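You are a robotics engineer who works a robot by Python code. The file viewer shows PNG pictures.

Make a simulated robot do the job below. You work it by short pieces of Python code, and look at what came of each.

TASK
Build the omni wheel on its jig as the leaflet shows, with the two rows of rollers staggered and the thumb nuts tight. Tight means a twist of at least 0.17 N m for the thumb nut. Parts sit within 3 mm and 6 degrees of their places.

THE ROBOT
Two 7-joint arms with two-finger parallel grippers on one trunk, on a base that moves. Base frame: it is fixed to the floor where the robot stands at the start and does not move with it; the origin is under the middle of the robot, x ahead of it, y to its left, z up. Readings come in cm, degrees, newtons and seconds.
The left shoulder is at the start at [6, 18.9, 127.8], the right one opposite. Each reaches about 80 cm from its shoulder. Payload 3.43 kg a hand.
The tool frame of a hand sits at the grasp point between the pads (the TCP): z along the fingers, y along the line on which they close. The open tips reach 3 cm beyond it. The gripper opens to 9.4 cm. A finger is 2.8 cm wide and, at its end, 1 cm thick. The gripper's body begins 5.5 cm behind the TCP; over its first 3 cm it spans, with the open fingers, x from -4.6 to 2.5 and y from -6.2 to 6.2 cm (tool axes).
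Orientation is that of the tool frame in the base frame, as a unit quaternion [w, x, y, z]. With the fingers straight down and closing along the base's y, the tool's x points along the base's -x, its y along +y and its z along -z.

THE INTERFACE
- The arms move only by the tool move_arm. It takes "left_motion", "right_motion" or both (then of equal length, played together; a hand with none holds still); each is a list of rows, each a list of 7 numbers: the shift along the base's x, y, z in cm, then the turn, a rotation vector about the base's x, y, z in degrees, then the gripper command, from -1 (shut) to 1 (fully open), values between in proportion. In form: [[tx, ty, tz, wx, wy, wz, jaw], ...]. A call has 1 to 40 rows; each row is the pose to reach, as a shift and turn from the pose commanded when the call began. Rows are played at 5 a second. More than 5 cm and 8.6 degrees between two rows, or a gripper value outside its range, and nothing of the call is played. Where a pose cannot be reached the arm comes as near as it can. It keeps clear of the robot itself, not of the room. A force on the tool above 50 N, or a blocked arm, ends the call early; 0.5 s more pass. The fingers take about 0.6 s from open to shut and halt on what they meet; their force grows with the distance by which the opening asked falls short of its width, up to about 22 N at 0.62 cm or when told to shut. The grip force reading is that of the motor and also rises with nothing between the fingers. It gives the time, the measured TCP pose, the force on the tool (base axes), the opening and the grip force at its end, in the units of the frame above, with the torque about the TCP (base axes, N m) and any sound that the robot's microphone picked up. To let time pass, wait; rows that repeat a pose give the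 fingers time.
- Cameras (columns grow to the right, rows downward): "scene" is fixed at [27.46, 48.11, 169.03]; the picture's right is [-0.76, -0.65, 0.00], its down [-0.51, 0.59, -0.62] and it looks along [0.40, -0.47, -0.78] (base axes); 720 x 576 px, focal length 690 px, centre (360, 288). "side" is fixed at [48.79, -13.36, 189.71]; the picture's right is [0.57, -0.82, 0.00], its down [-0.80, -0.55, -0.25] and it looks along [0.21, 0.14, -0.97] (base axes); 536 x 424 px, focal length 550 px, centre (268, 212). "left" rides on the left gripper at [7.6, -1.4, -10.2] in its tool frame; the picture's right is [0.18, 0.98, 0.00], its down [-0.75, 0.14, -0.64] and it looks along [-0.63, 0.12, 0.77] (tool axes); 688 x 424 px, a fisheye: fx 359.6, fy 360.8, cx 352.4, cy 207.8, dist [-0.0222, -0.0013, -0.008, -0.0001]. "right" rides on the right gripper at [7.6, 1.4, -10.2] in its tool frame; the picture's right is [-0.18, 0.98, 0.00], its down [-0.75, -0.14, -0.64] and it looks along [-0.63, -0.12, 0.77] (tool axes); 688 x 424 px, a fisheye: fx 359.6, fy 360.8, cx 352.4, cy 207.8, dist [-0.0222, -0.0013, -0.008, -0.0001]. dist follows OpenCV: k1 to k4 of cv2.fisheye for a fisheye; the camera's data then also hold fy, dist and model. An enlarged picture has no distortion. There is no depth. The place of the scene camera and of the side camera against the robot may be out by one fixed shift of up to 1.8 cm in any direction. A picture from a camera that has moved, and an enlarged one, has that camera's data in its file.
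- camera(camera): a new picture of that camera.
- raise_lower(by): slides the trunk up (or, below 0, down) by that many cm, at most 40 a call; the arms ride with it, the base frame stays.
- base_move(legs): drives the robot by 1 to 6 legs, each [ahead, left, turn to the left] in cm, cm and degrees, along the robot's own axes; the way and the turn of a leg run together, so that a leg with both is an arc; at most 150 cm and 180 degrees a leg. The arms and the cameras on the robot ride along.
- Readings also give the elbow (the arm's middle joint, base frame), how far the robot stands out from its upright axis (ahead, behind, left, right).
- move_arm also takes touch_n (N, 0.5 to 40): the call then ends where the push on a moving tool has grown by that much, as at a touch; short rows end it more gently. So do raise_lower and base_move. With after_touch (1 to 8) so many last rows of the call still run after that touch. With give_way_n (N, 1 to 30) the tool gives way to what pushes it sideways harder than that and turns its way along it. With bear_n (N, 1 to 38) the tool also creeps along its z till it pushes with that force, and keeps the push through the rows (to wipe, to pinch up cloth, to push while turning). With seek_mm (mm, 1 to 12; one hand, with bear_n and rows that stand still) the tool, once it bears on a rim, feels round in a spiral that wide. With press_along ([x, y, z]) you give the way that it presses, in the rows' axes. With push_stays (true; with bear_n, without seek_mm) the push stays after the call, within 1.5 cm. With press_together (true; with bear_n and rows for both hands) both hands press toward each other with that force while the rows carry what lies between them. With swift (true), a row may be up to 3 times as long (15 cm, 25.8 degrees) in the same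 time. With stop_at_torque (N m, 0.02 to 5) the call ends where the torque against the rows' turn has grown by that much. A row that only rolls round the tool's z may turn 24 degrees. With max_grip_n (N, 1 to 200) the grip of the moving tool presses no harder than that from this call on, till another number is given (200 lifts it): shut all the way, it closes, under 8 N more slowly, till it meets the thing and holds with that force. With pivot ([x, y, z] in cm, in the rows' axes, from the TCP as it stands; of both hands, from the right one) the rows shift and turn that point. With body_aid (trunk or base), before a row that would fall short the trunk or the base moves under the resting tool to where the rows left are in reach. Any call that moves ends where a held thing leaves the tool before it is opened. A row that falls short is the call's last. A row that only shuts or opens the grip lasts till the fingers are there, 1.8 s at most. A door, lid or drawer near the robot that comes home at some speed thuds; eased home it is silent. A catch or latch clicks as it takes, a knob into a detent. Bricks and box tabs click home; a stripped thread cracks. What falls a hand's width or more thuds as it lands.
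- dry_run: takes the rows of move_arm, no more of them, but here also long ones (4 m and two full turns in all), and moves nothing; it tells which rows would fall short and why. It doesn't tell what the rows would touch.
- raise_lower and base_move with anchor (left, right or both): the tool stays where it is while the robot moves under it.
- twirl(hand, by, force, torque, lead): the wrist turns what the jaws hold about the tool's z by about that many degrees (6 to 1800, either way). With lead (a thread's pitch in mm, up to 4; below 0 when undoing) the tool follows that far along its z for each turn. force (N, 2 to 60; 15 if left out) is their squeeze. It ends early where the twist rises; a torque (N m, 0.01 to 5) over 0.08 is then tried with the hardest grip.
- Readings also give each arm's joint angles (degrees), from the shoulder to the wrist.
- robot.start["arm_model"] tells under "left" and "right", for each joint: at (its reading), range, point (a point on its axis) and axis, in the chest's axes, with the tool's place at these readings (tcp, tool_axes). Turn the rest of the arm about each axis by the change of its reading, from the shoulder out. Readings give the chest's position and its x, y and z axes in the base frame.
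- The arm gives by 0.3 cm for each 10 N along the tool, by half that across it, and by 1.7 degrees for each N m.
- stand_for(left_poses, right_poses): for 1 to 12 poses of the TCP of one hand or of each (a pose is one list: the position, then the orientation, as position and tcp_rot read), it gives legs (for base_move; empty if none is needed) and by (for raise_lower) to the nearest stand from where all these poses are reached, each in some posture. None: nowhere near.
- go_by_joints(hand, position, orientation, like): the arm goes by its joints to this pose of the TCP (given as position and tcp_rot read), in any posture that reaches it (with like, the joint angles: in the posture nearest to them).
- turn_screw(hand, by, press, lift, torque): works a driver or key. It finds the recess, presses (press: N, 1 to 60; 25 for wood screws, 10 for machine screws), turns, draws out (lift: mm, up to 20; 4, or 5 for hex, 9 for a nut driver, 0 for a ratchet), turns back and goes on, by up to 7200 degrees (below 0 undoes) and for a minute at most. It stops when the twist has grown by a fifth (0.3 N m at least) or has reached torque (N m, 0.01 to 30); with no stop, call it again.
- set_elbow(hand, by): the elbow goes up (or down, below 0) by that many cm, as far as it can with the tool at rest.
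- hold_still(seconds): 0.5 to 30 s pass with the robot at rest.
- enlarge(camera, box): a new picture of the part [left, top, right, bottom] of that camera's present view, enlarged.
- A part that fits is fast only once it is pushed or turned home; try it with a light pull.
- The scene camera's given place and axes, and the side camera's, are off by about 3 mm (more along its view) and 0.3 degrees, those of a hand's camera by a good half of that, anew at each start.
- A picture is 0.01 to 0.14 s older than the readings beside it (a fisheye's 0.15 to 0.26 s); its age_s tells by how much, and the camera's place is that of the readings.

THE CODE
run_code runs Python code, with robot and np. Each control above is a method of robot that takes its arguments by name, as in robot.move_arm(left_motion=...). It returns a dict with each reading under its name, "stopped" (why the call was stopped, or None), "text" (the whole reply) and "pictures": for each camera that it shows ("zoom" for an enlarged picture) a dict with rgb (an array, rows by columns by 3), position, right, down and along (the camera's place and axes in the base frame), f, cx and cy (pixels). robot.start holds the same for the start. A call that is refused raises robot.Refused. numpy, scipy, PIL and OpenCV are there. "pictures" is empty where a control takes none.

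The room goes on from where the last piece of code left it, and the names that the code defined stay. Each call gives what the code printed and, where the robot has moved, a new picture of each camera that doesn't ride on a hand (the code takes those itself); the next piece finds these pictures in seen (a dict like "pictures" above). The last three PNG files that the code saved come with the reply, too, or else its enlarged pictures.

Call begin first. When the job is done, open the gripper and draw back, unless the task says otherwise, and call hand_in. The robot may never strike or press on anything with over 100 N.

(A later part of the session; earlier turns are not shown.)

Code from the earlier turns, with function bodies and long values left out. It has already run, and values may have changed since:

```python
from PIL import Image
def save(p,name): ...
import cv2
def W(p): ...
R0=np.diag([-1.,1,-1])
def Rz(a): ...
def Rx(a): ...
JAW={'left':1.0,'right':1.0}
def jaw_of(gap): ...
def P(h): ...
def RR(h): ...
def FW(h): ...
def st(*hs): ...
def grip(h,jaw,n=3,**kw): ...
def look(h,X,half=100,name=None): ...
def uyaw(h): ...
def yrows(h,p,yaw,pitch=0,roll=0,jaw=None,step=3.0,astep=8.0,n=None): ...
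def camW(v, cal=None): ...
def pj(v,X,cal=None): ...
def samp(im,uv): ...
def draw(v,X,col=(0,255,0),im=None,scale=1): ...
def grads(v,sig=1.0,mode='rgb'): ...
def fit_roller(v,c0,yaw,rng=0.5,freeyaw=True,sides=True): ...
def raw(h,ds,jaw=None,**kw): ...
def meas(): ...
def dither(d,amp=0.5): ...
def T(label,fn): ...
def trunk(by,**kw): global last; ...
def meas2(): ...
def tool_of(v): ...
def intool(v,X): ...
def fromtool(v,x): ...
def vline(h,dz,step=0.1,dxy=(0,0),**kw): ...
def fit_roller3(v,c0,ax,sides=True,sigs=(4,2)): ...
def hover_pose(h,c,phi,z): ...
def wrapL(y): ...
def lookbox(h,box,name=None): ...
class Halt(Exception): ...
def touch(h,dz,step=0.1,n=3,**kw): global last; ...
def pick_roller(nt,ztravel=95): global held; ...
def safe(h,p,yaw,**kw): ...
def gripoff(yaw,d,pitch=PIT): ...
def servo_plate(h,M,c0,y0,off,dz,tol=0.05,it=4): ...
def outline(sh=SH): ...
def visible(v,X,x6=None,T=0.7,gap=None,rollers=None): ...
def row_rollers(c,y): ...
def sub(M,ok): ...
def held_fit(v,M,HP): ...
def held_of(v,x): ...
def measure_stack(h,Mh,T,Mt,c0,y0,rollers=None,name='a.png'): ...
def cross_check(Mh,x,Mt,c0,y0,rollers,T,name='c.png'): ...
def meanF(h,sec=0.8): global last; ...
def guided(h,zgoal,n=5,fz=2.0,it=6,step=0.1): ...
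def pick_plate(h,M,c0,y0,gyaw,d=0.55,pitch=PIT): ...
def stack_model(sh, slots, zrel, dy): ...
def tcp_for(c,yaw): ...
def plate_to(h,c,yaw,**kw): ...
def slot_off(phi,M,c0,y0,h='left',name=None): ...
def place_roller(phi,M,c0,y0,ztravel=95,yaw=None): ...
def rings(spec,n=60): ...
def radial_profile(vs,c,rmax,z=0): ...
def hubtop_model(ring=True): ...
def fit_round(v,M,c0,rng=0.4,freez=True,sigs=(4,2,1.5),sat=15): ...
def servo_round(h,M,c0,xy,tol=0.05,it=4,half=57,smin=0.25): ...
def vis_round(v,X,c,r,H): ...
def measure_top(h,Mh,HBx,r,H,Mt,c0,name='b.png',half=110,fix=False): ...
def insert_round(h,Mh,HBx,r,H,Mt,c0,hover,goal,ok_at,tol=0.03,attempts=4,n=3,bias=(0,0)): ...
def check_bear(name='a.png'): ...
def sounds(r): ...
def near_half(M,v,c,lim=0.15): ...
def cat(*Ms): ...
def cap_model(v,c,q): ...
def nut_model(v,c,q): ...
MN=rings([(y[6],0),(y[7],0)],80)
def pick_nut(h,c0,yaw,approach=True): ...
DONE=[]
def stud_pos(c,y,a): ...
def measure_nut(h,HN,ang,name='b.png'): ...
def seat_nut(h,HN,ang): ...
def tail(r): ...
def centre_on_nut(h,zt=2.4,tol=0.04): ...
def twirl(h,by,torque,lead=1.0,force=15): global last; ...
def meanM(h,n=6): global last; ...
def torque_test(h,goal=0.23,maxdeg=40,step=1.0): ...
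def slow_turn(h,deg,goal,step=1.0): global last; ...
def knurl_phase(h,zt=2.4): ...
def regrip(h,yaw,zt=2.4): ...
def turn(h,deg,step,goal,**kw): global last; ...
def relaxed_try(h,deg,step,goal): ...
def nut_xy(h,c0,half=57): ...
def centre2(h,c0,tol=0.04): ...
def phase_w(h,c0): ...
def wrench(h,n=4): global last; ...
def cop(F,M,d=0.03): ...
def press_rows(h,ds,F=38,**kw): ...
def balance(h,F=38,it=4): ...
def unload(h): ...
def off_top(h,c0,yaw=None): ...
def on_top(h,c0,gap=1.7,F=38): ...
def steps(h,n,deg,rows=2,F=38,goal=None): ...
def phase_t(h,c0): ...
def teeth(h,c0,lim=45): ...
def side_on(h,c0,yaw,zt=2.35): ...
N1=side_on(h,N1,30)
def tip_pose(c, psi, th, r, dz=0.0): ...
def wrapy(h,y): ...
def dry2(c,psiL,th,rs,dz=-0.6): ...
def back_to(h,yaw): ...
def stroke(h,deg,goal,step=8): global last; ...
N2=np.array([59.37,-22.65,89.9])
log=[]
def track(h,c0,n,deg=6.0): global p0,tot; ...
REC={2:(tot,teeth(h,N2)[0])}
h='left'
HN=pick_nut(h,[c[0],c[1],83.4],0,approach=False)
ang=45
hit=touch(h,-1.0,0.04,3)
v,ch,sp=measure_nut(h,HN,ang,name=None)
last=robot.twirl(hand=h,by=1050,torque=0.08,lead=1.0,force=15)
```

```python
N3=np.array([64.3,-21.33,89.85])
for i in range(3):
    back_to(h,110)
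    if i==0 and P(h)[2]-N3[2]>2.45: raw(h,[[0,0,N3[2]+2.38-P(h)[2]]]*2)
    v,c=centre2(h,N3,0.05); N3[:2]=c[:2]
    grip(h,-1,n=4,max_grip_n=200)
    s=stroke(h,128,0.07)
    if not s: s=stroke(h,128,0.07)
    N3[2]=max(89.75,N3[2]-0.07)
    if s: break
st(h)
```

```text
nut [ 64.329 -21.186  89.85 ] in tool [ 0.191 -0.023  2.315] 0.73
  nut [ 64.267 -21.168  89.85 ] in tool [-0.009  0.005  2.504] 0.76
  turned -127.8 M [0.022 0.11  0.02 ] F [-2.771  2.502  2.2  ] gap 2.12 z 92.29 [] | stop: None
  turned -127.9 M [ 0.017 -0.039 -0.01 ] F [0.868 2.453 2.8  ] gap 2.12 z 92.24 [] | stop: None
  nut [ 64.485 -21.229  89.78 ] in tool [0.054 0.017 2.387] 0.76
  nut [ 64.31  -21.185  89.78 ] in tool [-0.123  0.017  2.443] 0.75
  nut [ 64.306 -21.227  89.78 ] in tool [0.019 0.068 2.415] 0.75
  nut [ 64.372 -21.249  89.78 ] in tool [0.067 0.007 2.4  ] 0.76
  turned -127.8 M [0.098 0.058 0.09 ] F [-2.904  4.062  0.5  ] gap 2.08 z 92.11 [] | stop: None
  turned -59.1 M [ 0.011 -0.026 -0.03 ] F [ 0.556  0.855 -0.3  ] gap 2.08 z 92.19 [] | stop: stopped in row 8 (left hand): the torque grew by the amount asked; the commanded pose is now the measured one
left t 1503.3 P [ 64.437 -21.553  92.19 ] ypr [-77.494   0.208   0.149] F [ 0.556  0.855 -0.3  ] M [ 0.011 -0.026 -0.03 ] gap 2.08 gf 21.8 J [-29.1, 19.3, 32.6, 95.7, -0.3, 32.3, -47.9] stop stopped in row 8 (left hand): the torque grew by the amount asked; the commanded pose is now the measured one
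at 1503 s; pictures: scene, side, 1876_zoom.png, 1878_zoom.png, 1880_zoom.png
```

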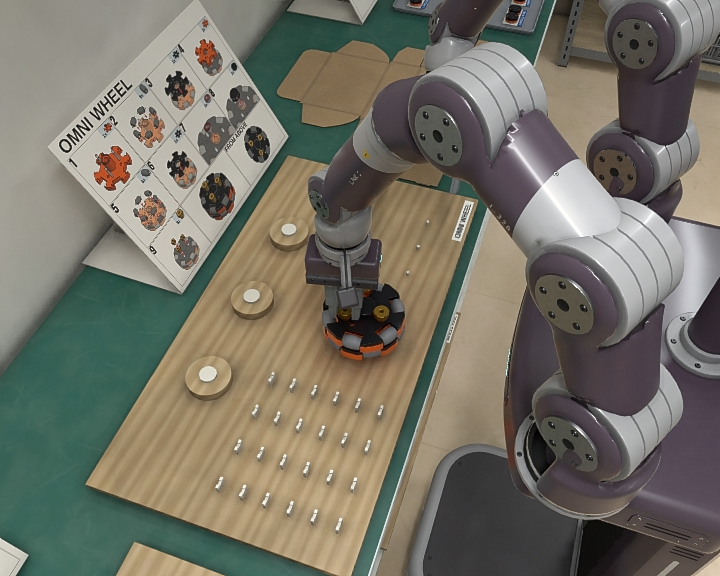

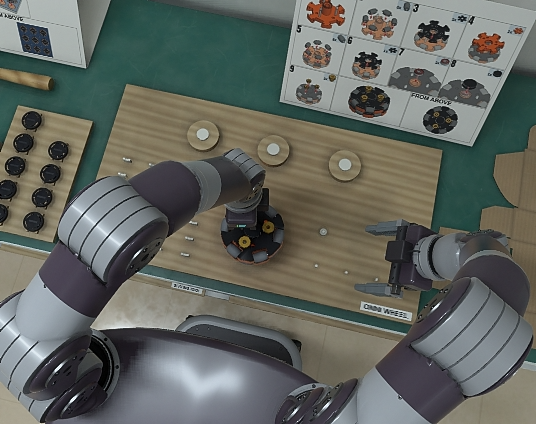

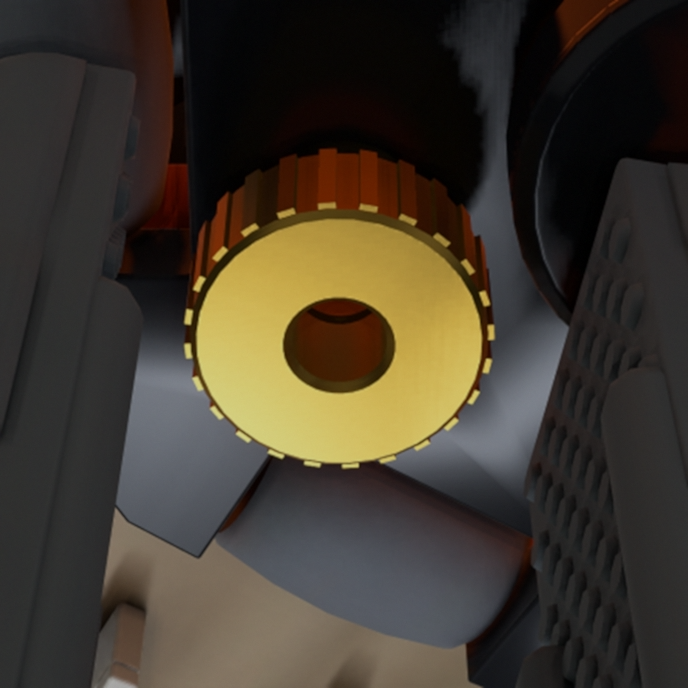

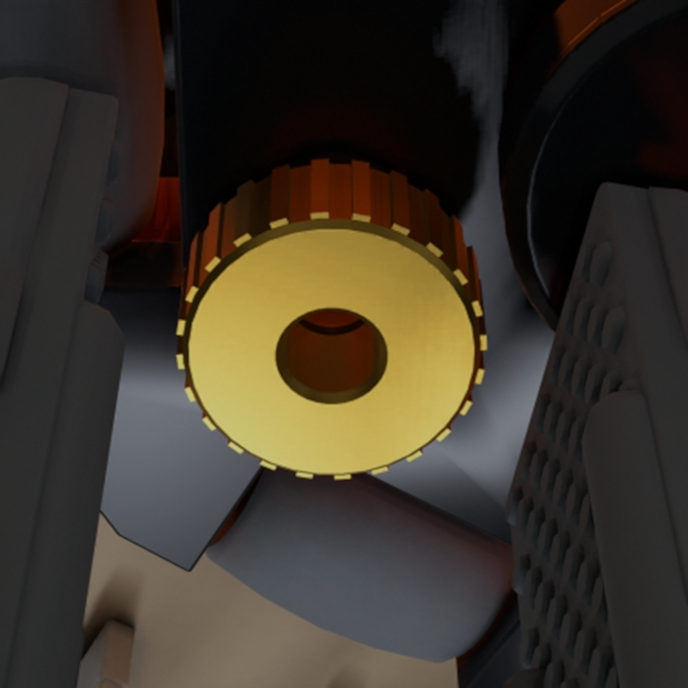

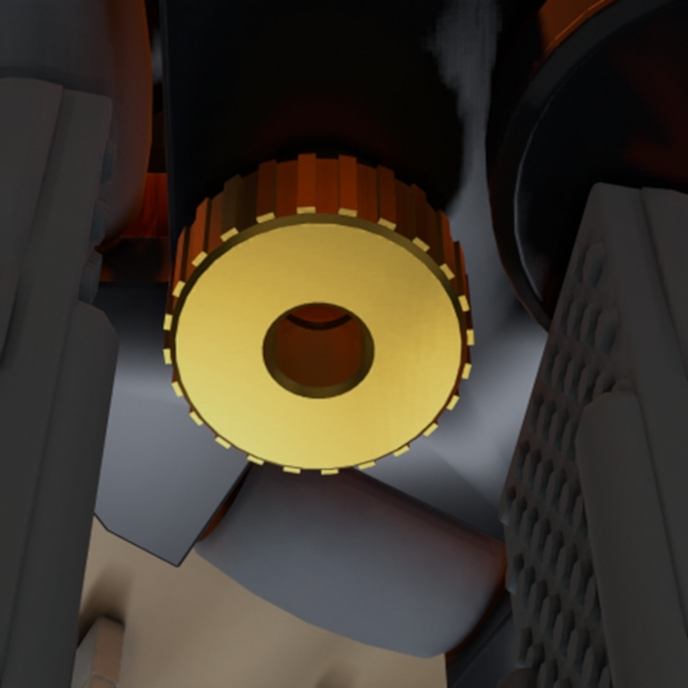

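```python
N3[2]=89.75
back_to(h,110); v,c=centre2(h,N3,0.05); N3[:2]=c[:2]
grip(h,-1,n=4,max_grip_n=200)
p0=teeth(h,N3,35)[0]; tot=0; lad=[]
def ladder(h,c0,goals,maxit=6):
    global p0,tot
    for g in goals:
        for it in range(maxit):
            if uyaw(h)<(-175 if h=='left' else -110): return 'range'
            y0=uyaw(h)
            # relax the wrist first, so that the stop measures the whole twist
            raw(h,[[0,0,0,0,0,0]]*1)
            m0=wrench(h,3)[1][2]
            n=6; rows=[[0,0,0,0,0,-1.5*k,-1.0] for k in range(1,n+1)]
            globals()['last']=robot.move_arm(**{h+'_motion':rows},stop_at_torque=g); s=last['stopped']; m1=W(last[h+'_moment'])[2]
            p,q=teeth(h,c0,35); d=(p0-p+3)%15-3; tot+=d;p0=p
            print('g',g,'M0 %.3f'%m0,'hand %.1f'%(y0-uyaw(h)),'nut +%.1f = %.1f'%(d,tot),'q',q,'Mend %.2f'%m1,'gap',last[h+'_finger_gap'],'STOP' if s else '',sounds(last))
            if s: break
ladder(h,N3,[0.08,0.1,0.12])
```

```text
nut [ 64.213 -21.212  89.75 ] in tool [0.013 0.097 2.297] 0.76
  nut [ 64.267 -21.198  89.75 ] in tool [-0.04  -0.02   2.408] 0.76
g 0.08 M0 -0.023 hand 1.0 nut +0.0 = 0.0 q 1.34 Mend -0.09 gap 2.06 STOP []
g 0.1 M0 -0.033 hand 1.4 nut +-0.4 = -0.4 q 1.3 Mend -0.04 gap 2.06 STOP []
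g 0.12 M0 -0.060 hand 4.7 nut +0.6 = 0.2 q 1.42 Mend -0.05 gap 2.07 STOP []
at 1518 s; pictures: scene, side, 1899_zoom.png, 1905_zoom.png, 1911_zoom.png
```

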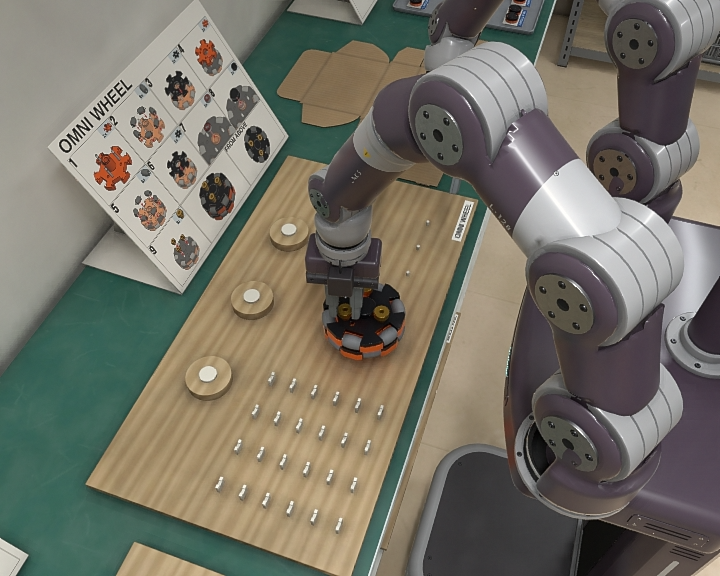

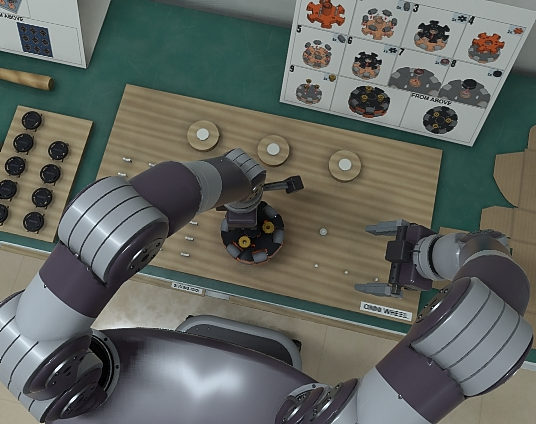

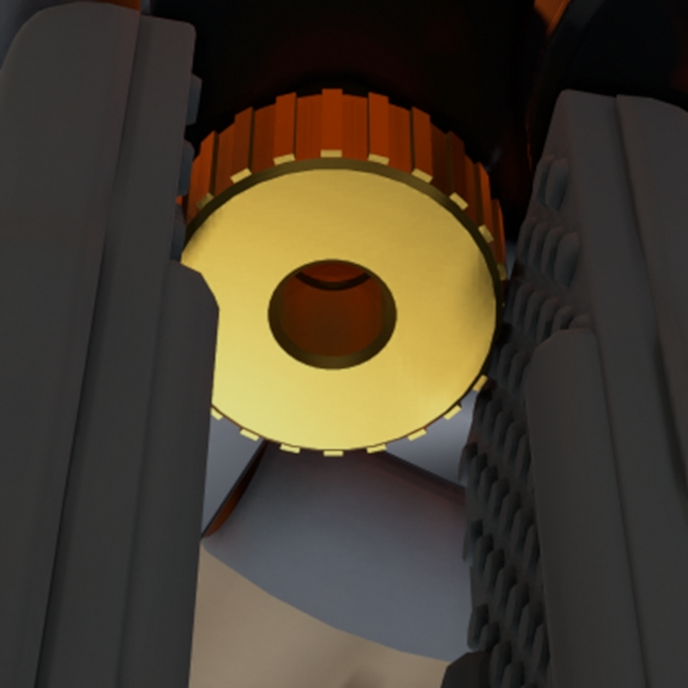

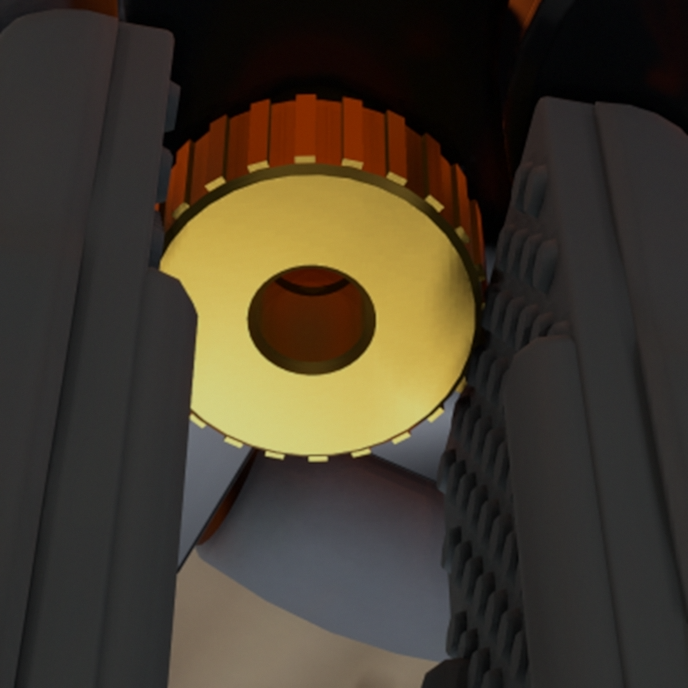

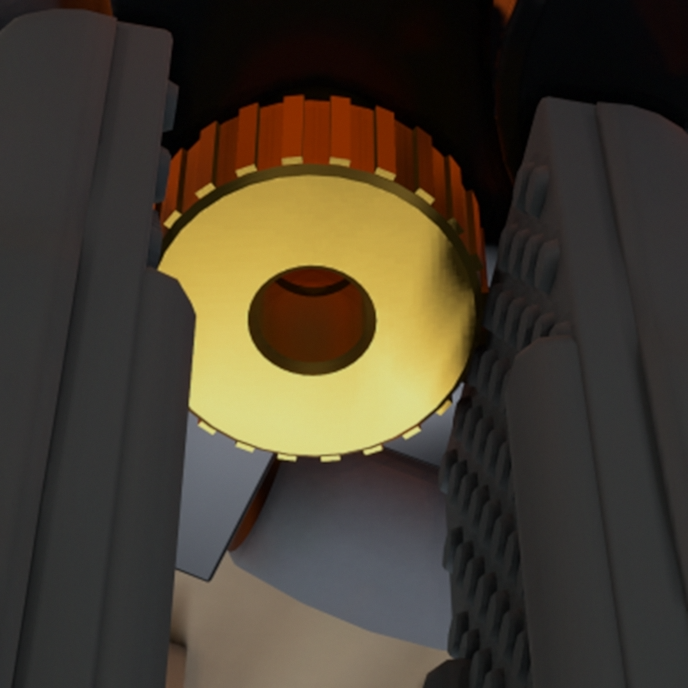

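```python
log2=list(log); log=[]
track(h,N3,30)
```

```text
yaw 97.2 nut 4.0 d 3.9 (q 1.35) M 0.09 gap 2.10 [ 0.205 -0.297 -0.9  ] []
yaw 91.3 nut 9.6 d 5.5 (q 1.33) M 0.17 gap 2.10 [0.11  0.817 0.2  ] []
yaw 85.4 nut 14.3 d 4.7 (q 1.38) M 0.19 gap 2.10 [ 1.13   1.488 -0.2  ] []
yaw 79.6 nut 19.1 d 4.8 (q 1.36) M 0.19 gap 2.11 [ 1.243  0.689 -1.6  ] []
yaw 73.4 nut 22.9 d 3.8 (q 1.31) M 0.19 gap 2.11 [-1.837 -0.56  -0.2  ] []
yaw 67.5 nut 27.4 d 4.5 (q 1.34) M 0.17 gap 2.10 [-2.637 -0.135  0.4  ] []
yaw 61.2 nut 25.7 d -1.7 (q 1.27) M 0.09 gap 2.11 [-3.73  -1.529 -0.3  ] []
yaw 55.2 nut 27.1 d 1.4 (q 1.28) M 0.09 gap 2.11 [-2.508  0.46   0.4  ] []
yaw 49.1 nut 27.0 d -0.1 (q 1.21) M 0.09 gap 2.09 [-2.49   0.776 -0.1  ] []
yaw 43.2 nut 27.4 d 0.4 (q 1.17) M 0.13 gap 2.05 [-4.553  1.812 -1.2  ] []
yaw 37.1 nut 26.3 d -1.0 (q 1.20) M 0.10 gap 2.05 [-2.771  2.502 -0.2  ] []
yaw 31.2 nut 27.9 d 1.6 (q 1.11) M 0.13 gap 2.08 [-2.4    2.354 -0.2  ] []
yaw 25.5 nut 28.4 d 0.5 (q 1.08) M 0.15 gap 2.09 [-3.812  3.132  0.9  ] []
yaw 19.3 nut 27.9 d -0.5 (q 1.05) M 0.12 gap 2.09 [-2.175  1.296  0.2  ] []
yaw 13.0 nut 28.5 d 0.5 (q 1.02) M 0.06 gap 2.09 [-0.768  3.75  -0.1  ] []
yaw 7.4 nut 30.0 d 1.5 (q 0.87) M 0.08 gap 2.09 [-0.414  3.286  1.   ] []
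yaw 1.1 nut 30.2 d 0.2 (q 1.05) M 0.09 gap 2.07 [-1.082  2.691 -0.5  ] []
yaw -4.7 nut 30.9 d 0.7 (q 1.08) M 0.12 gap 2.06 [-1.144  6.59   1.8  ] []
yaw -10.3 nut 31.8 d 0.9 (q 1.07) M 0.09 gap 2.06 [0.03  3.863 1.4  ] []
yaw -16.5 nut 32.1 d 0.3 (q 1.09) M 0.12 gap 2.06 [ 1.293  3.79  -0.6  ] []
yaw -22.6 nut 32.3 d 0.2 (q 1.13) M 0.13 gap 2.07 [-0.268  4.735  1.6  ] []
yaw -28.6 nut 32.9 d 0.6 (q 1.16) M 0.12 gap 2.09 [1.443 3.085 0.4  ] []
yaw -34.7 nut 32.7 d -0.2 (q 1.13) M 0.06 gap 2.09 [ 1.517  3.271 -0.3  ] []
yaw -40.5 nut 33.5 d 0.8 (q 1.12) M 0.07 gap 2.09 [1.555 2.825 0.8  ] []
yaw -46.5 nut 32.8 d -0.7 (q 1.09) M 0.11 gap 2.08 [0.202 1.319 0.1  ] []
yaw -52.9 nut 33.0 d 0.2 (q 1.16) M 0.13 gap 2.06 [ 0.778  0.874 -0.2  ] []
yaw -58.7 nut 34.4 d 1.4 (q 1.12) M 0.10 gap 2.06 [ 2.764  1.806 -0.4  ] []
yaw -64.7 nut 34.1 d -0.3 (q 1.15) M 0.10 gap 2.09 [ 1.599 -1.39  -0.2  ] []
yaw -70.5 nut 34.4 d 0.3 (q 1.15) M 0.20 gap 2.10 [ 1.315  1.952 -0.4  ] []
yaw -76.7 nut 35.6 d 1.3 (q 1.12) M 0.17 gap 2.10 [1.281 0.244 0.5  ] []
at 1539 s; pictures: scene, side, 1968_zoom.png, 1970_zoom.png, 1972_zoom.png
```

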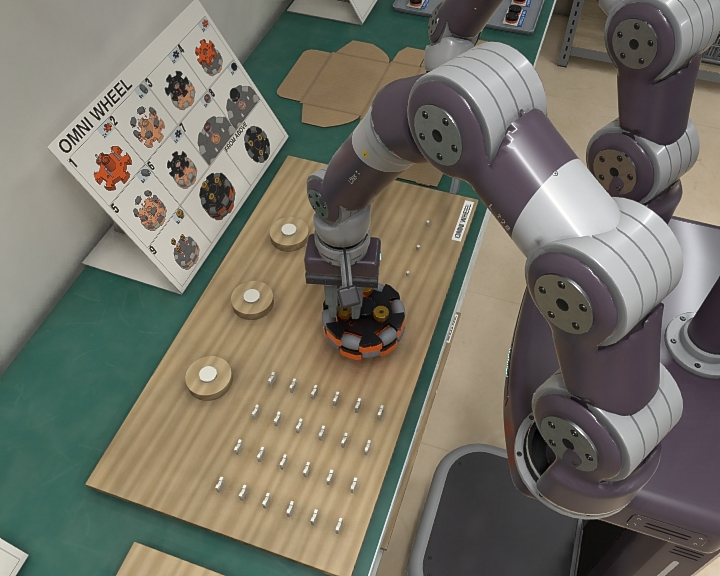

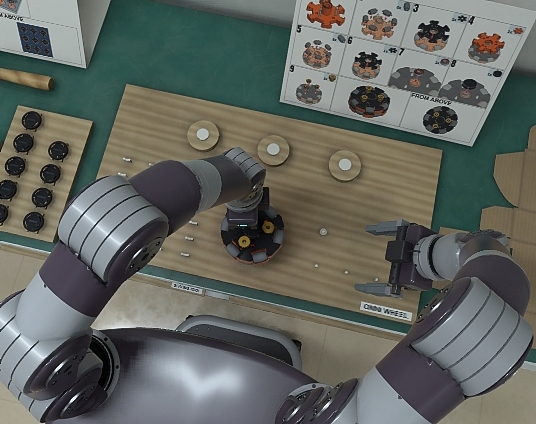

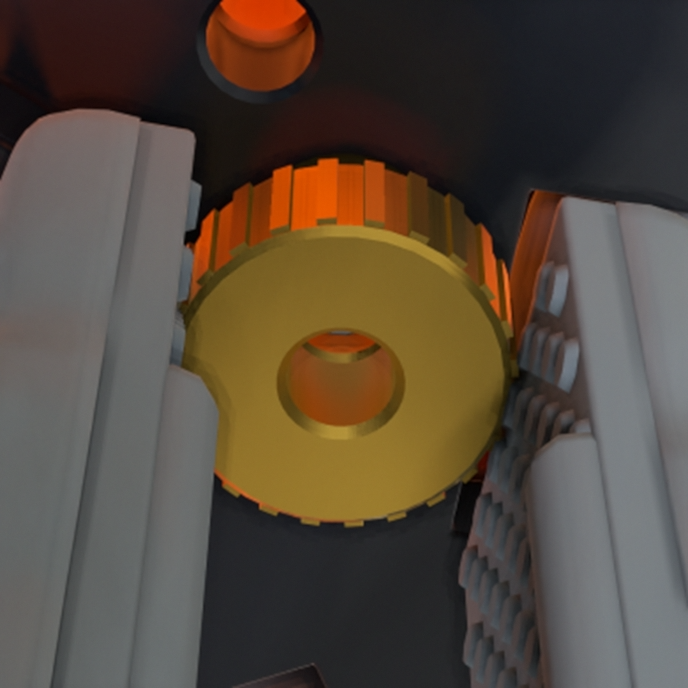

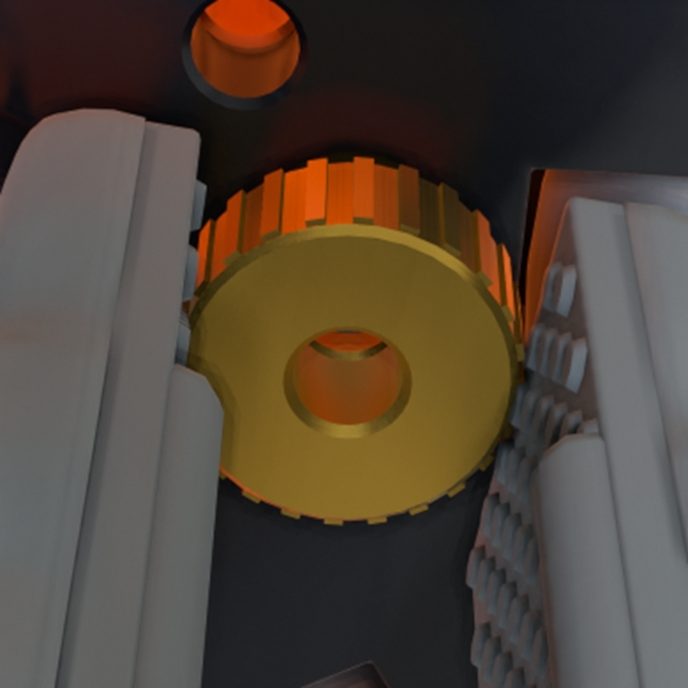

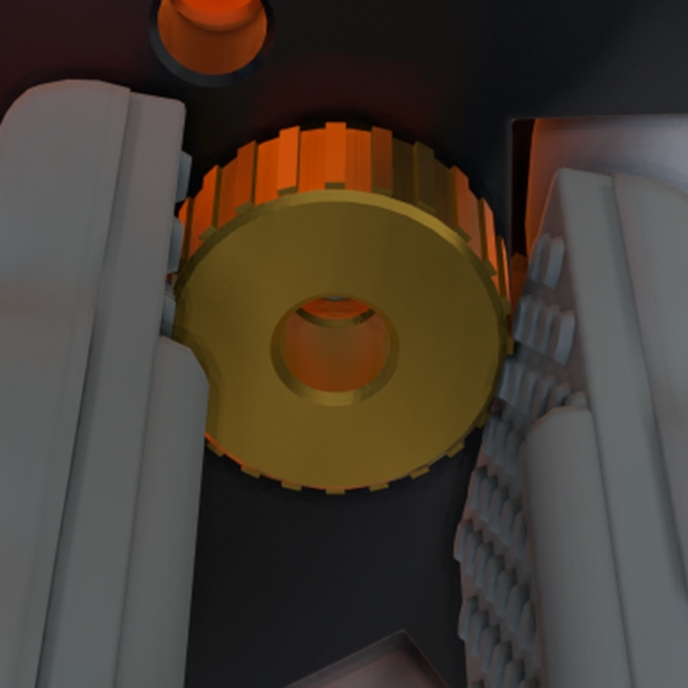

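```python
DONE.append(45)
grip(h,jaw_of(3.2),n=3); raw(h,[[0,0,0.6],[0,0,1.1],[0,0,1.1]])
print('nut3 teeth',teeth(h,N3),'tracked',p0,tot)
REC[3]=(tot,teeth(h,N3)[0])
raw(h,[[0,0,2],[0,0,4],[0,0,5]])
safe(h,[62,-10,98],0,hold=0); grip(h,-1,n=4,max_grip_n=200)
safe('right',[60,-46,98],90,hold=0); safe('right',[62,-38,98],0,hold=0); grip('right',-1,n=4,max_grip_n=200)
st()
def pinch_R(hh,psi,th):
    return (psi-90,-th) if hh=='left' else (psi+90,th)      # yaw, roll; psi is this hand's own azimuth
def pinch_p(hh,c,psi,th,s,a=0.0,x=0.0):
    # s: stand-off of the end face from the rim; a: contact lies this far up the face from the seam
    yaw,roll=pinch_R(hh,psi,th);R=Rz(yaw)@Rx(roll)@R0
    u=np.array([np.cos(np.radians(psi)),np.sin(np.radians(psi)),0]);up=-u*np.cos(np.radians(th))+np.array([0,0,np.sin(np.radians(th))])
    return np.array(c,float)+1.04*u-a*up-(3.0+s)*R[:,2]+x*R[:,0]
def dry3(c,psis,th):
    M={}
    for hh,off in (('left',0),('right',-180)):
        yaw,roll=pinch_R(hh,psis[0]+off,th)
        rows=yrows(hh,pinch_p(hh,c,psis[0]+off,th,6),yaw,roll=roll,jaw=-1,n=4)
        for ps in psis:
            yaw,roll=pinch_R(hh,ps+off,th); rows+=yrows(hh,pinch_p(hh,c,ps+off,th,0),yaw,roll=roll,jaw=-1,n=1)
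        M[hh+'_motion']=rows
    return robot.dry_run(**M)['text']
for nm_,c in (('N1',N1),('N2',N2),('N3',N3)):
    for th in (45,):
        print(nm_,th,dry3(c,[120,110,100,90,80,70,60,50],th)[:520]); print()
        print(nm_,th,dry3(c,[105,100,90,80,70,60,50],th)[:520]); print()
```

```text
nut3 teeth (np.float64(11.2), np.float64(0.33)) tracked 8.78 35.65
left t 1551.2 P [ 61.817 -10.017  97.96 ] ypr [-0.249 -0.183 -0.268] F [ 0.186 -0.074 -0.6  ] M [ 0.009 -0.004 -0.01 ] gap 0.01 gf 17.3 J [-12.5, 2.1, 32.2, 110.9, 0.2, 34.6, 12.3] stop None
right t 1551.2 P [ 61.962 -38.079  97.99 ] ypr [ 0.089 -0.182 -0.268] F [-0.166 -0.687 -0.6  ] M [ 0.019 -0.007  0.   ] gap 0.0 gf 16.4 J [-5.8, 3.1, 29.3, 113.5, -0.5, 33.9, 6.0] stop None
N1 45 left hand would fall short: row 12 (row 12: joint 6 at its end (1 is at the shoulder); short by 0.8 cm and 12.0 degrees; another posture of the arm reaches the last pose; with body_aid the robot looks for a place from which the rows are in reach)
right hand would fall short: row 4, 5, 6 (row 4: joint 6 at its end (1 is at the shoulder); short by 1.7 cm and 13.0 degrees; another posture of the arm reaches the last pose; with body_aid the robot looks for a place from which the rows are in reach)

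N1 45 left hand would fall short: row 11 (row 11: joint 6 at its end (1 is at the shoulder); short by 0.8 cm and 12.0 degrees; another posture of the arm reaches the last pose; with body_aid the robot looks for a place from which the rows are in reach)
right hand would fall short: row 4 (row 4: joint 6 at its end (1 is at the shoulder); short by 0.6 cm and 4.0 degrees; another posture of the arm reaches the last pose; with body_aid the robot looks for a place from which the rows are in reach)

N2 45 left hand would fall short: row 12 (row 12: joint 6 at its end (1 is at the shoulder); short by 0.5 cm and 5.0 degrees; another posture of the arm reaches the last pose; with body_aid the robot looks for a place from which the rows are in reach)
right hand would fall short: row 4, 5 (row 4: joint 6 at its end (1 is at the shoulder); short by 1.4 cm and 8.0 degrees; another posture of the arm reaches the last pose; with body_aid the robot looks for a place from which the rows are in reach)

N2 45 left hand would fall short: row 11 (row 11: joint 6 at its end (1 is at the shoulder); short by 0.5 cm and 7.0 degrees; another posture of the arm reaches the last pose; with body_aid the robot looks for a place from which the rows are in reach)

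N3 45 left hand would fall short: row 11, 12 (row 11: joint 6 at its end (1 is at the shoulder); short by 0.6 cm and 8.0 degrees; another posture of the arm reaches the last pose; with body_aid the robot looks for a place from which the rows are in reach)
right hand would fall short: row 4, 5, 6 (row 4: joint 6 at its end (1 is at the shoulder); short by 2.8 cm and 13.0 degrees; another posture of the arm reaches the last pose; with body_aid the robot looks for a place from which the rows are in reach)

N3 45 left hand would fall short: row 10, 11 (row 10: joint 6 at its end (1 is at the shoulder); short by 0.6 cm and 8.0 degrees; another posture of the arm reaches the last pose; with body_aid the robot looks for a place from which the rows are in reach)
right hand would fall short: row 4 (row 4: joint 6 at its end (1 is at the shoulder); short by 0.5 cm and 2.0 degrees; another posture of the arm reaches the last pose; with body_aid the robot looks for a place from which the rows are in reach)
at 1551 s; pictures: scene, side, 1976_zoom.png, 1977_zoom.png
```

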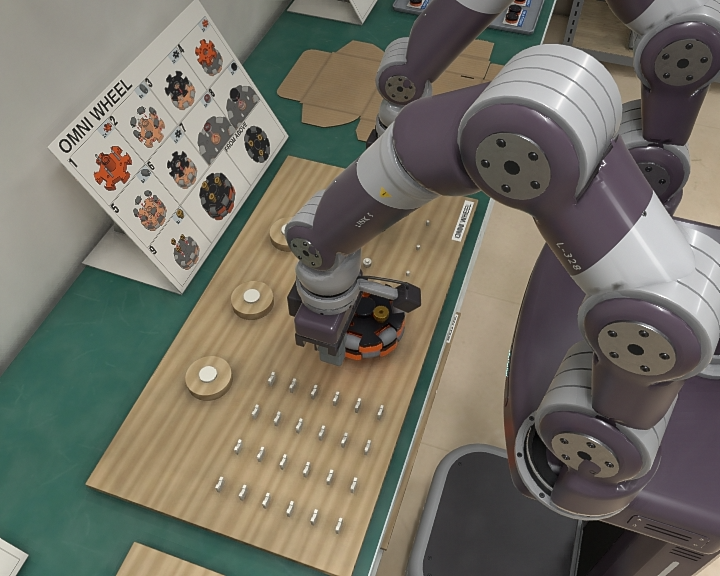

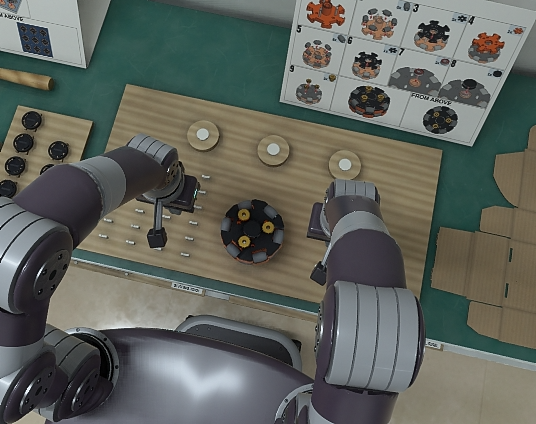

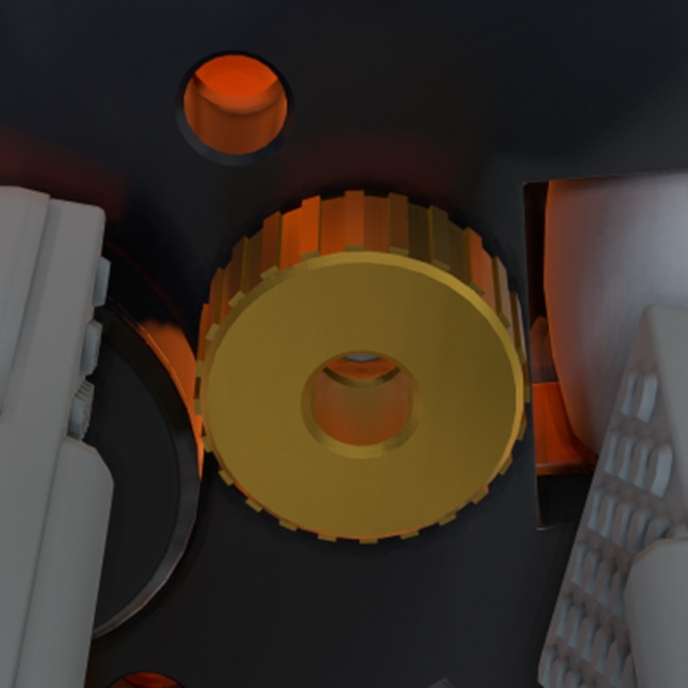

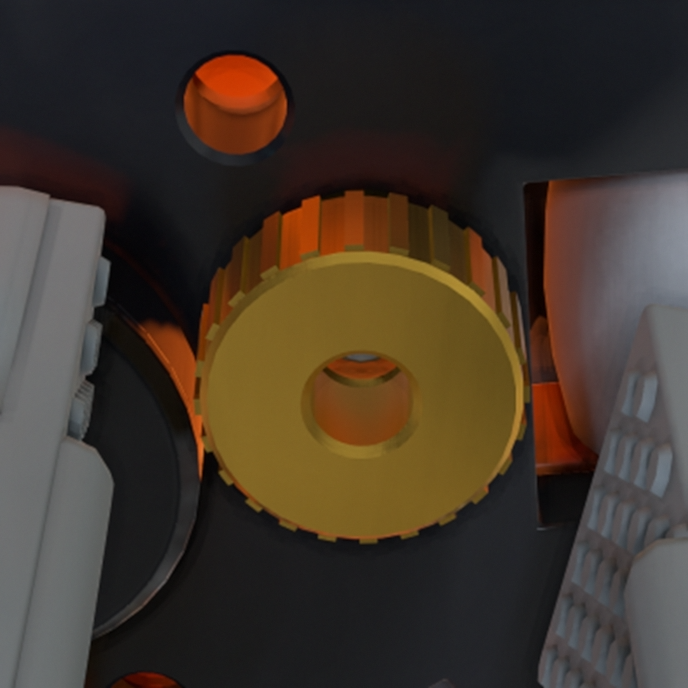

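```python
last=robot.raise_lower(by=6); print(last['stopped'],last['chest position'])
for nm_,c in (('N1',N1),('N2',N2),('N3',N3)):
    print(nm_,dry3(c,[112,110,100,90,80,70,60,55],45)[:420]); print()
```

```text
None [32.12, -10.95, 117.6]
N1 right hand would fall short: row 4 (row 4: joint 6 at its end (1 is at the shoulder); short by 0.6 cm and 3.0 degrees; another posture of the arm reaches the last pose; with body_aid the robot looks for a place from which the rows are in reach)

N2 every row is in reach

N3 left hand would fall short: row 12 (row 12: joint 6 at its end (1 is at the shoulder); short by 0.4 cm and 5.0 degrees; another posture of the arm reaches the last pose; with body_aid the robot looks for a place from which the rows are in reach)
right hand would fall short: row 4 (row 4: joint 6 at its end (1 is at the shoulder); short by 0.5 cm and 2.0 degrees; another posture of the arm reaches the last pose; with
at 1553 s; pictures: scene, side
```

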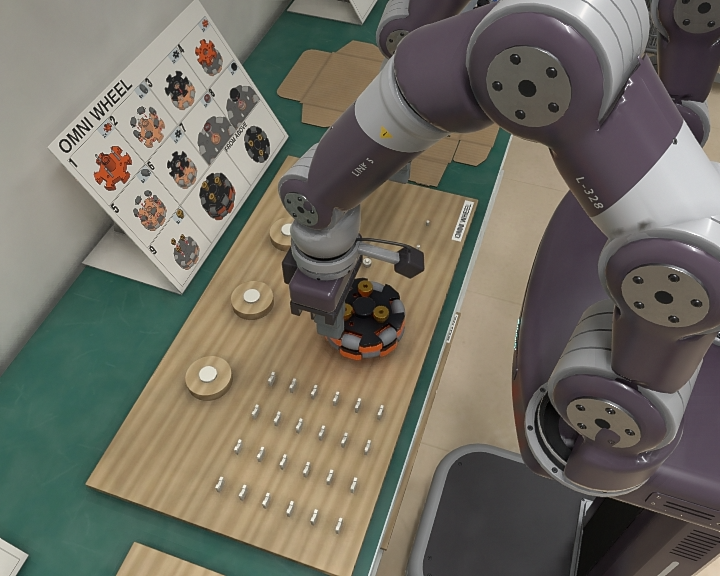

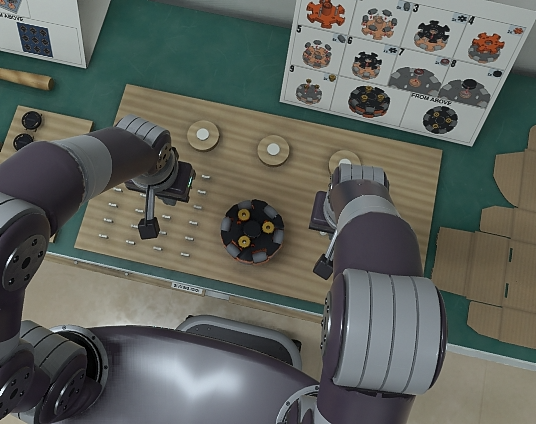

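```python
TH=45.0
OFF={'left':0,'right':-180}
def goto_pinch(hh,c,psi,s,a=0.0,x=0.0,**kw):
    yaw,roll=pinch_R(hh,psi+OFF[hh],TH)
    safe(hh,pinch_p(hh,c,psi+OFF[hh],TH,s,a,x),yaw,roll=roll,**kw)
def ring(c,r,z,n=72):
    a=np.radians(np.arange(0,360,360/n));return np.array(c)+np.c_[r*np.cos(a),r*np.sin(a),z+0*a]
def see_nut(hh,c0,half=40,rng=0.5):
    v=look(hh,c0,half)
    c,s=fit_round(v,sub(MN,visible(v,MN[0]+c0,gap=0.2)),np.array(c0,float),rng,False)
    return v,c,s
def teeth2(v,c,lim=40):
    o,_=camW(v);a0=np.arctan2(c[1]-o[1],c[0]-o[0])
    a=a0+np.radians(np.arange(-lim,lim,0.25));g=cv2.GaussianBlur(v['rgb'].astype(np.float32),(0,0),0.8)
    rs=np.arange(0.88,1.12,0.005)
    S=np.array([samp(g,pj(v,c+np.c_[r*np.cos(a),r*np.sin(a),-0.06+0*a])) for r in rs])
    y=np.minimum(S[...,1],S[...,0])-S[...,2]; y0=np.median(y[:6]); m=np.clip(y/max(y0,1)*1.6-0.3,0,1).sum(0)
    m=m-cv2.GaussianBlur(m[None].astype(np.float32),(0,0),30)[0]
    z=np.sum(m*np.hanning(len(a))*np.exp(1j*24*a))
    return round(float((np.degrees(np.angle(z))/24)%15),2),round(float(abs(z)/len(a)),2)
N2=np.array([59.37,-22.65,89.75]); PSI=108
CN={}
for hh,nm_ in (('left','a.png'),('right','b.png')):
    goto_pinch(hh,N2,PSI,8,hold=0); goto_pinch(hh,N2,PSI,5.5,hold=2,step=1.5)
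    v,c,s=see_nut(hh,N2); CN[hh]=c; print(hh,c,round(s,2),'in tool',intool(v,c),'teeth',teeth2(v,c))
    Image.fromarray(draw(v,MN[0]+c)).save(nm_)
st()
```

```text
left [ 59.   -22.36  89.75] 0.36 in tool [ 0.162 -0.668  8.904] teeth (13.83, 0.72)
right [ 59.487 -22.81   89.75 ] 0.38 in tool [-0.102  0.708  9.237] teeth (13.52, 0.71)
left t 1559.4 P [ 57.171 -15.96   95.8  ] ypr [ 17.801   0.179 -44.669] F [-0.52  -0.224  0.8  ] M [0.026 0.011 0.   ] gap 0.01 gf 17.4 J [2.8, -2.2, 71.6, 106.2, 100.8, 43.9, -83.7] stop None
right t 1559.4 P [ 61.452 -29.406  95.85 ] ypr [18.129 -0.049 44.988] F [ 0.261 -0.427  0.6  ] M [ 0.011 -0.026  0.   ] gap 0.0 gf 16.8 J [3.7, 28.0, 40.7, 95.2, 55.6, 52.7, -71.3] stop None
at 1559 s; pictures: scene, side, a.png, b.png
```

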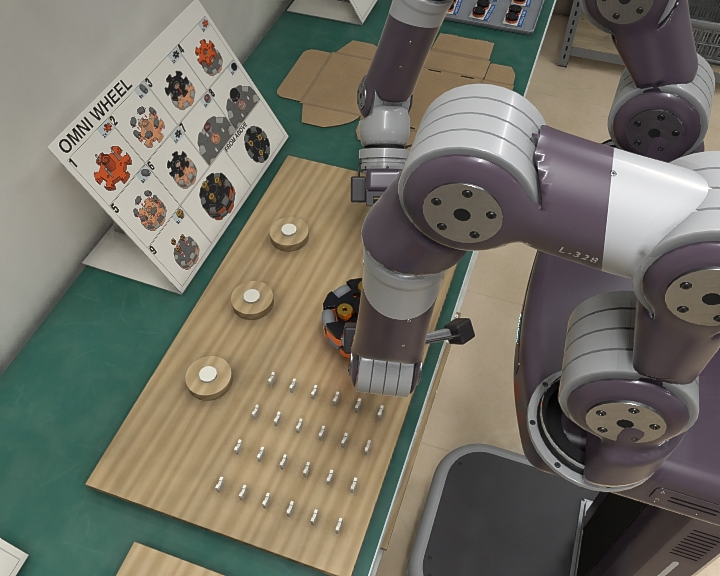

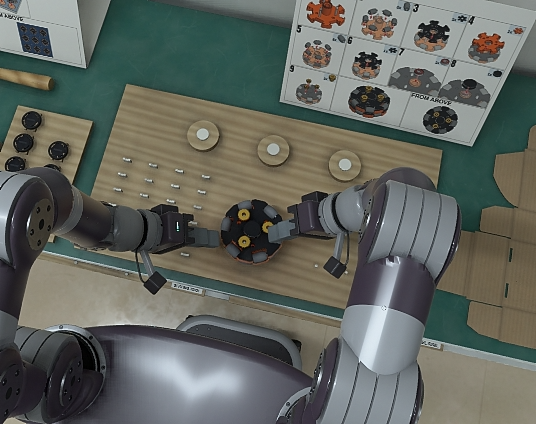

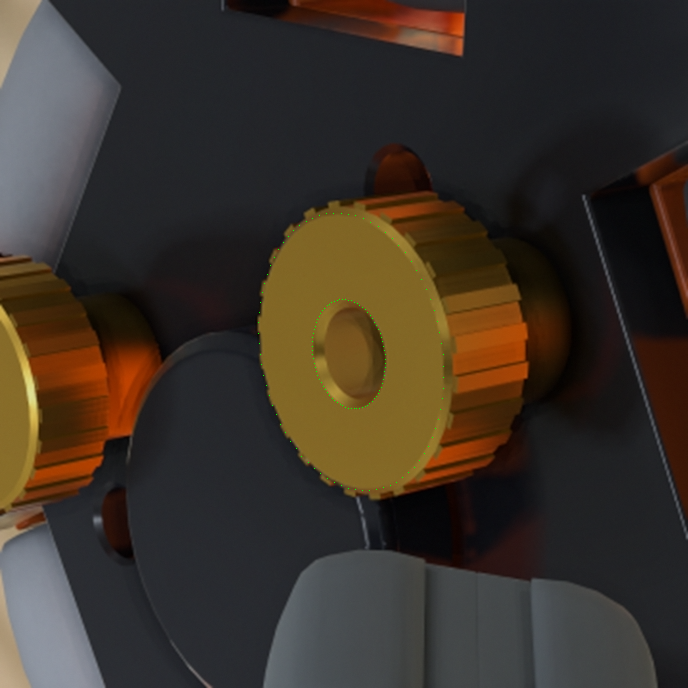

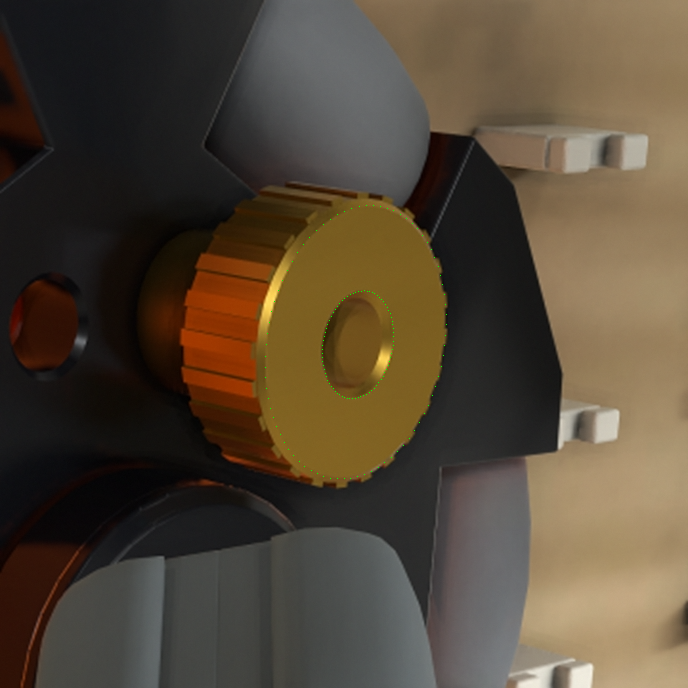

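```python
SG={'left':-1,'right':1}   # tool y that points up the face
def tmove(hh,d,n=1,hold=2,**kw):
    w=RR(hh)@np.array(d,float); return raw(hh,[w*k/n for k in range(1,n+1)]+[w]*hold,**kw)
def line_up(hh,c0,a):
    for i in range(4):
        v,c,s=see_nut(hh,c0); t=intool(v,c)
        if s<0.2: save(v,'a.png'); raise Halt('poor fit')
        ex,ey=t[0],t[1]-SG[hh]*(a+0.735)
        if abs(ex)<0.12 and abs(ey)<0.05: break
        tmove(hh,[ex,ey*0.9,0]); c0=c
    print(hh,'nut in tool',t,'teeth',teeth2(v,c))
    o=intool(v,camW(v)[0]); return o,t
def advance(hh,o,t):
    p0_=P(hh); zax=RR(hh)[:,2]; d1=t[2]-3.735-0.9
    tmove(hh,[0,0,d1],n=6,hold=1,touch_n=3)
    if last['stopped']: raise Halt('early touch')
    tmove(hh,[0,0,1.6],n=24,hold=0,touch_n=2.5)
    if not last['stopped']: raise Halt('no touch')
    dp=(P(hh)-p0_)@RR(hh)
    zc=3.735+dp[2]; tc=o+(t-o)*(zc-o[2])/(t[2]-o[2])
    ct=np.array([tc[0],tc[1],3.735]); print(hh,'went',dp,'expected',t[2]-3.735,'nut in tool now',ct,'F tool',FW(hh)@RR(hh))
    return ct
A={'left':0.3,'right':-0.3}; CT={}; OT={}
for hh in ('left','right'): OT[hh]=line_up(hh,CN[hh],A[hh])
CT['right']=advance('right',*OT['right'])
v=look('left',CN['left'],45,'a.png')
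CT['left']=advance('left',*OT['left'])
va=look('left',CN['left'],50,'b.png'); vb=look('right',CN['right'],50,'c.png'); st()
```

```text
left nut in tool [ 0.043 -1.059  8.988] teeth (13.6, 0.64)
right nut in tool [-0.062  0.411  9.338] teeth (13.51, 0.75)
STOP stopped in row 16 (right hand): the force on the tool changed by as much as was asked; the commanded pose now lies on the row's line, as far along as the tool got
right went [ 0.195 -0.011  5.56 ] expected 5.602537464773588 nut in tool now [-0.046  0.412  3.735] F tool [ 0.308 -0.442 -0.3  ]
STOP stopped in row 19 (left hand): the force on the tool changed by as much as was asked; the commanded pose now lies on the row's line, as far along as the tool got
left went [-0.042 -0.142  5.432] expected 5.2525768173560845 nut in tool now [-0.029 -1.057  3.735] F tool [ 0.37  -0.78   0.073]
left t 1575.0 P [ 58.337 -19.384  91.59 ] ypr [ 17.771   0.251 -44.869] F [-0.166 -0.687  0.5  ] M [0.004 0.009 0.01 ] gap 0.01 gf 17.4 J [-6.1, 5.2, 78.3, 94.2, 111.8, 43.9, -86.7] stop stopped in row 19 (left hand): the force on the tool changed by as much as was asked; the commanded pose now lies on the row's line, as far along as the tool got
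right t 1575.0 P [ 60.049 -25.522  92.1  ] ypr [18.129 -0.049 44.988] F [ 0.576 -0.445  0.   ] M [-0.004 -0.009 -0.04 ] gap 0.0 gf 16.5 J [-3.1, 31.7, 45.3, 92.3, 65.4, 48.7, -76.4] stop stopped in row 19 (left hand): the force on the tool changed by as much as was asked; the commanded pose now lies on the row's line, as far along as the tool got
at 1575 s; pictures: scene, side, a.png, b.png, c.png
```

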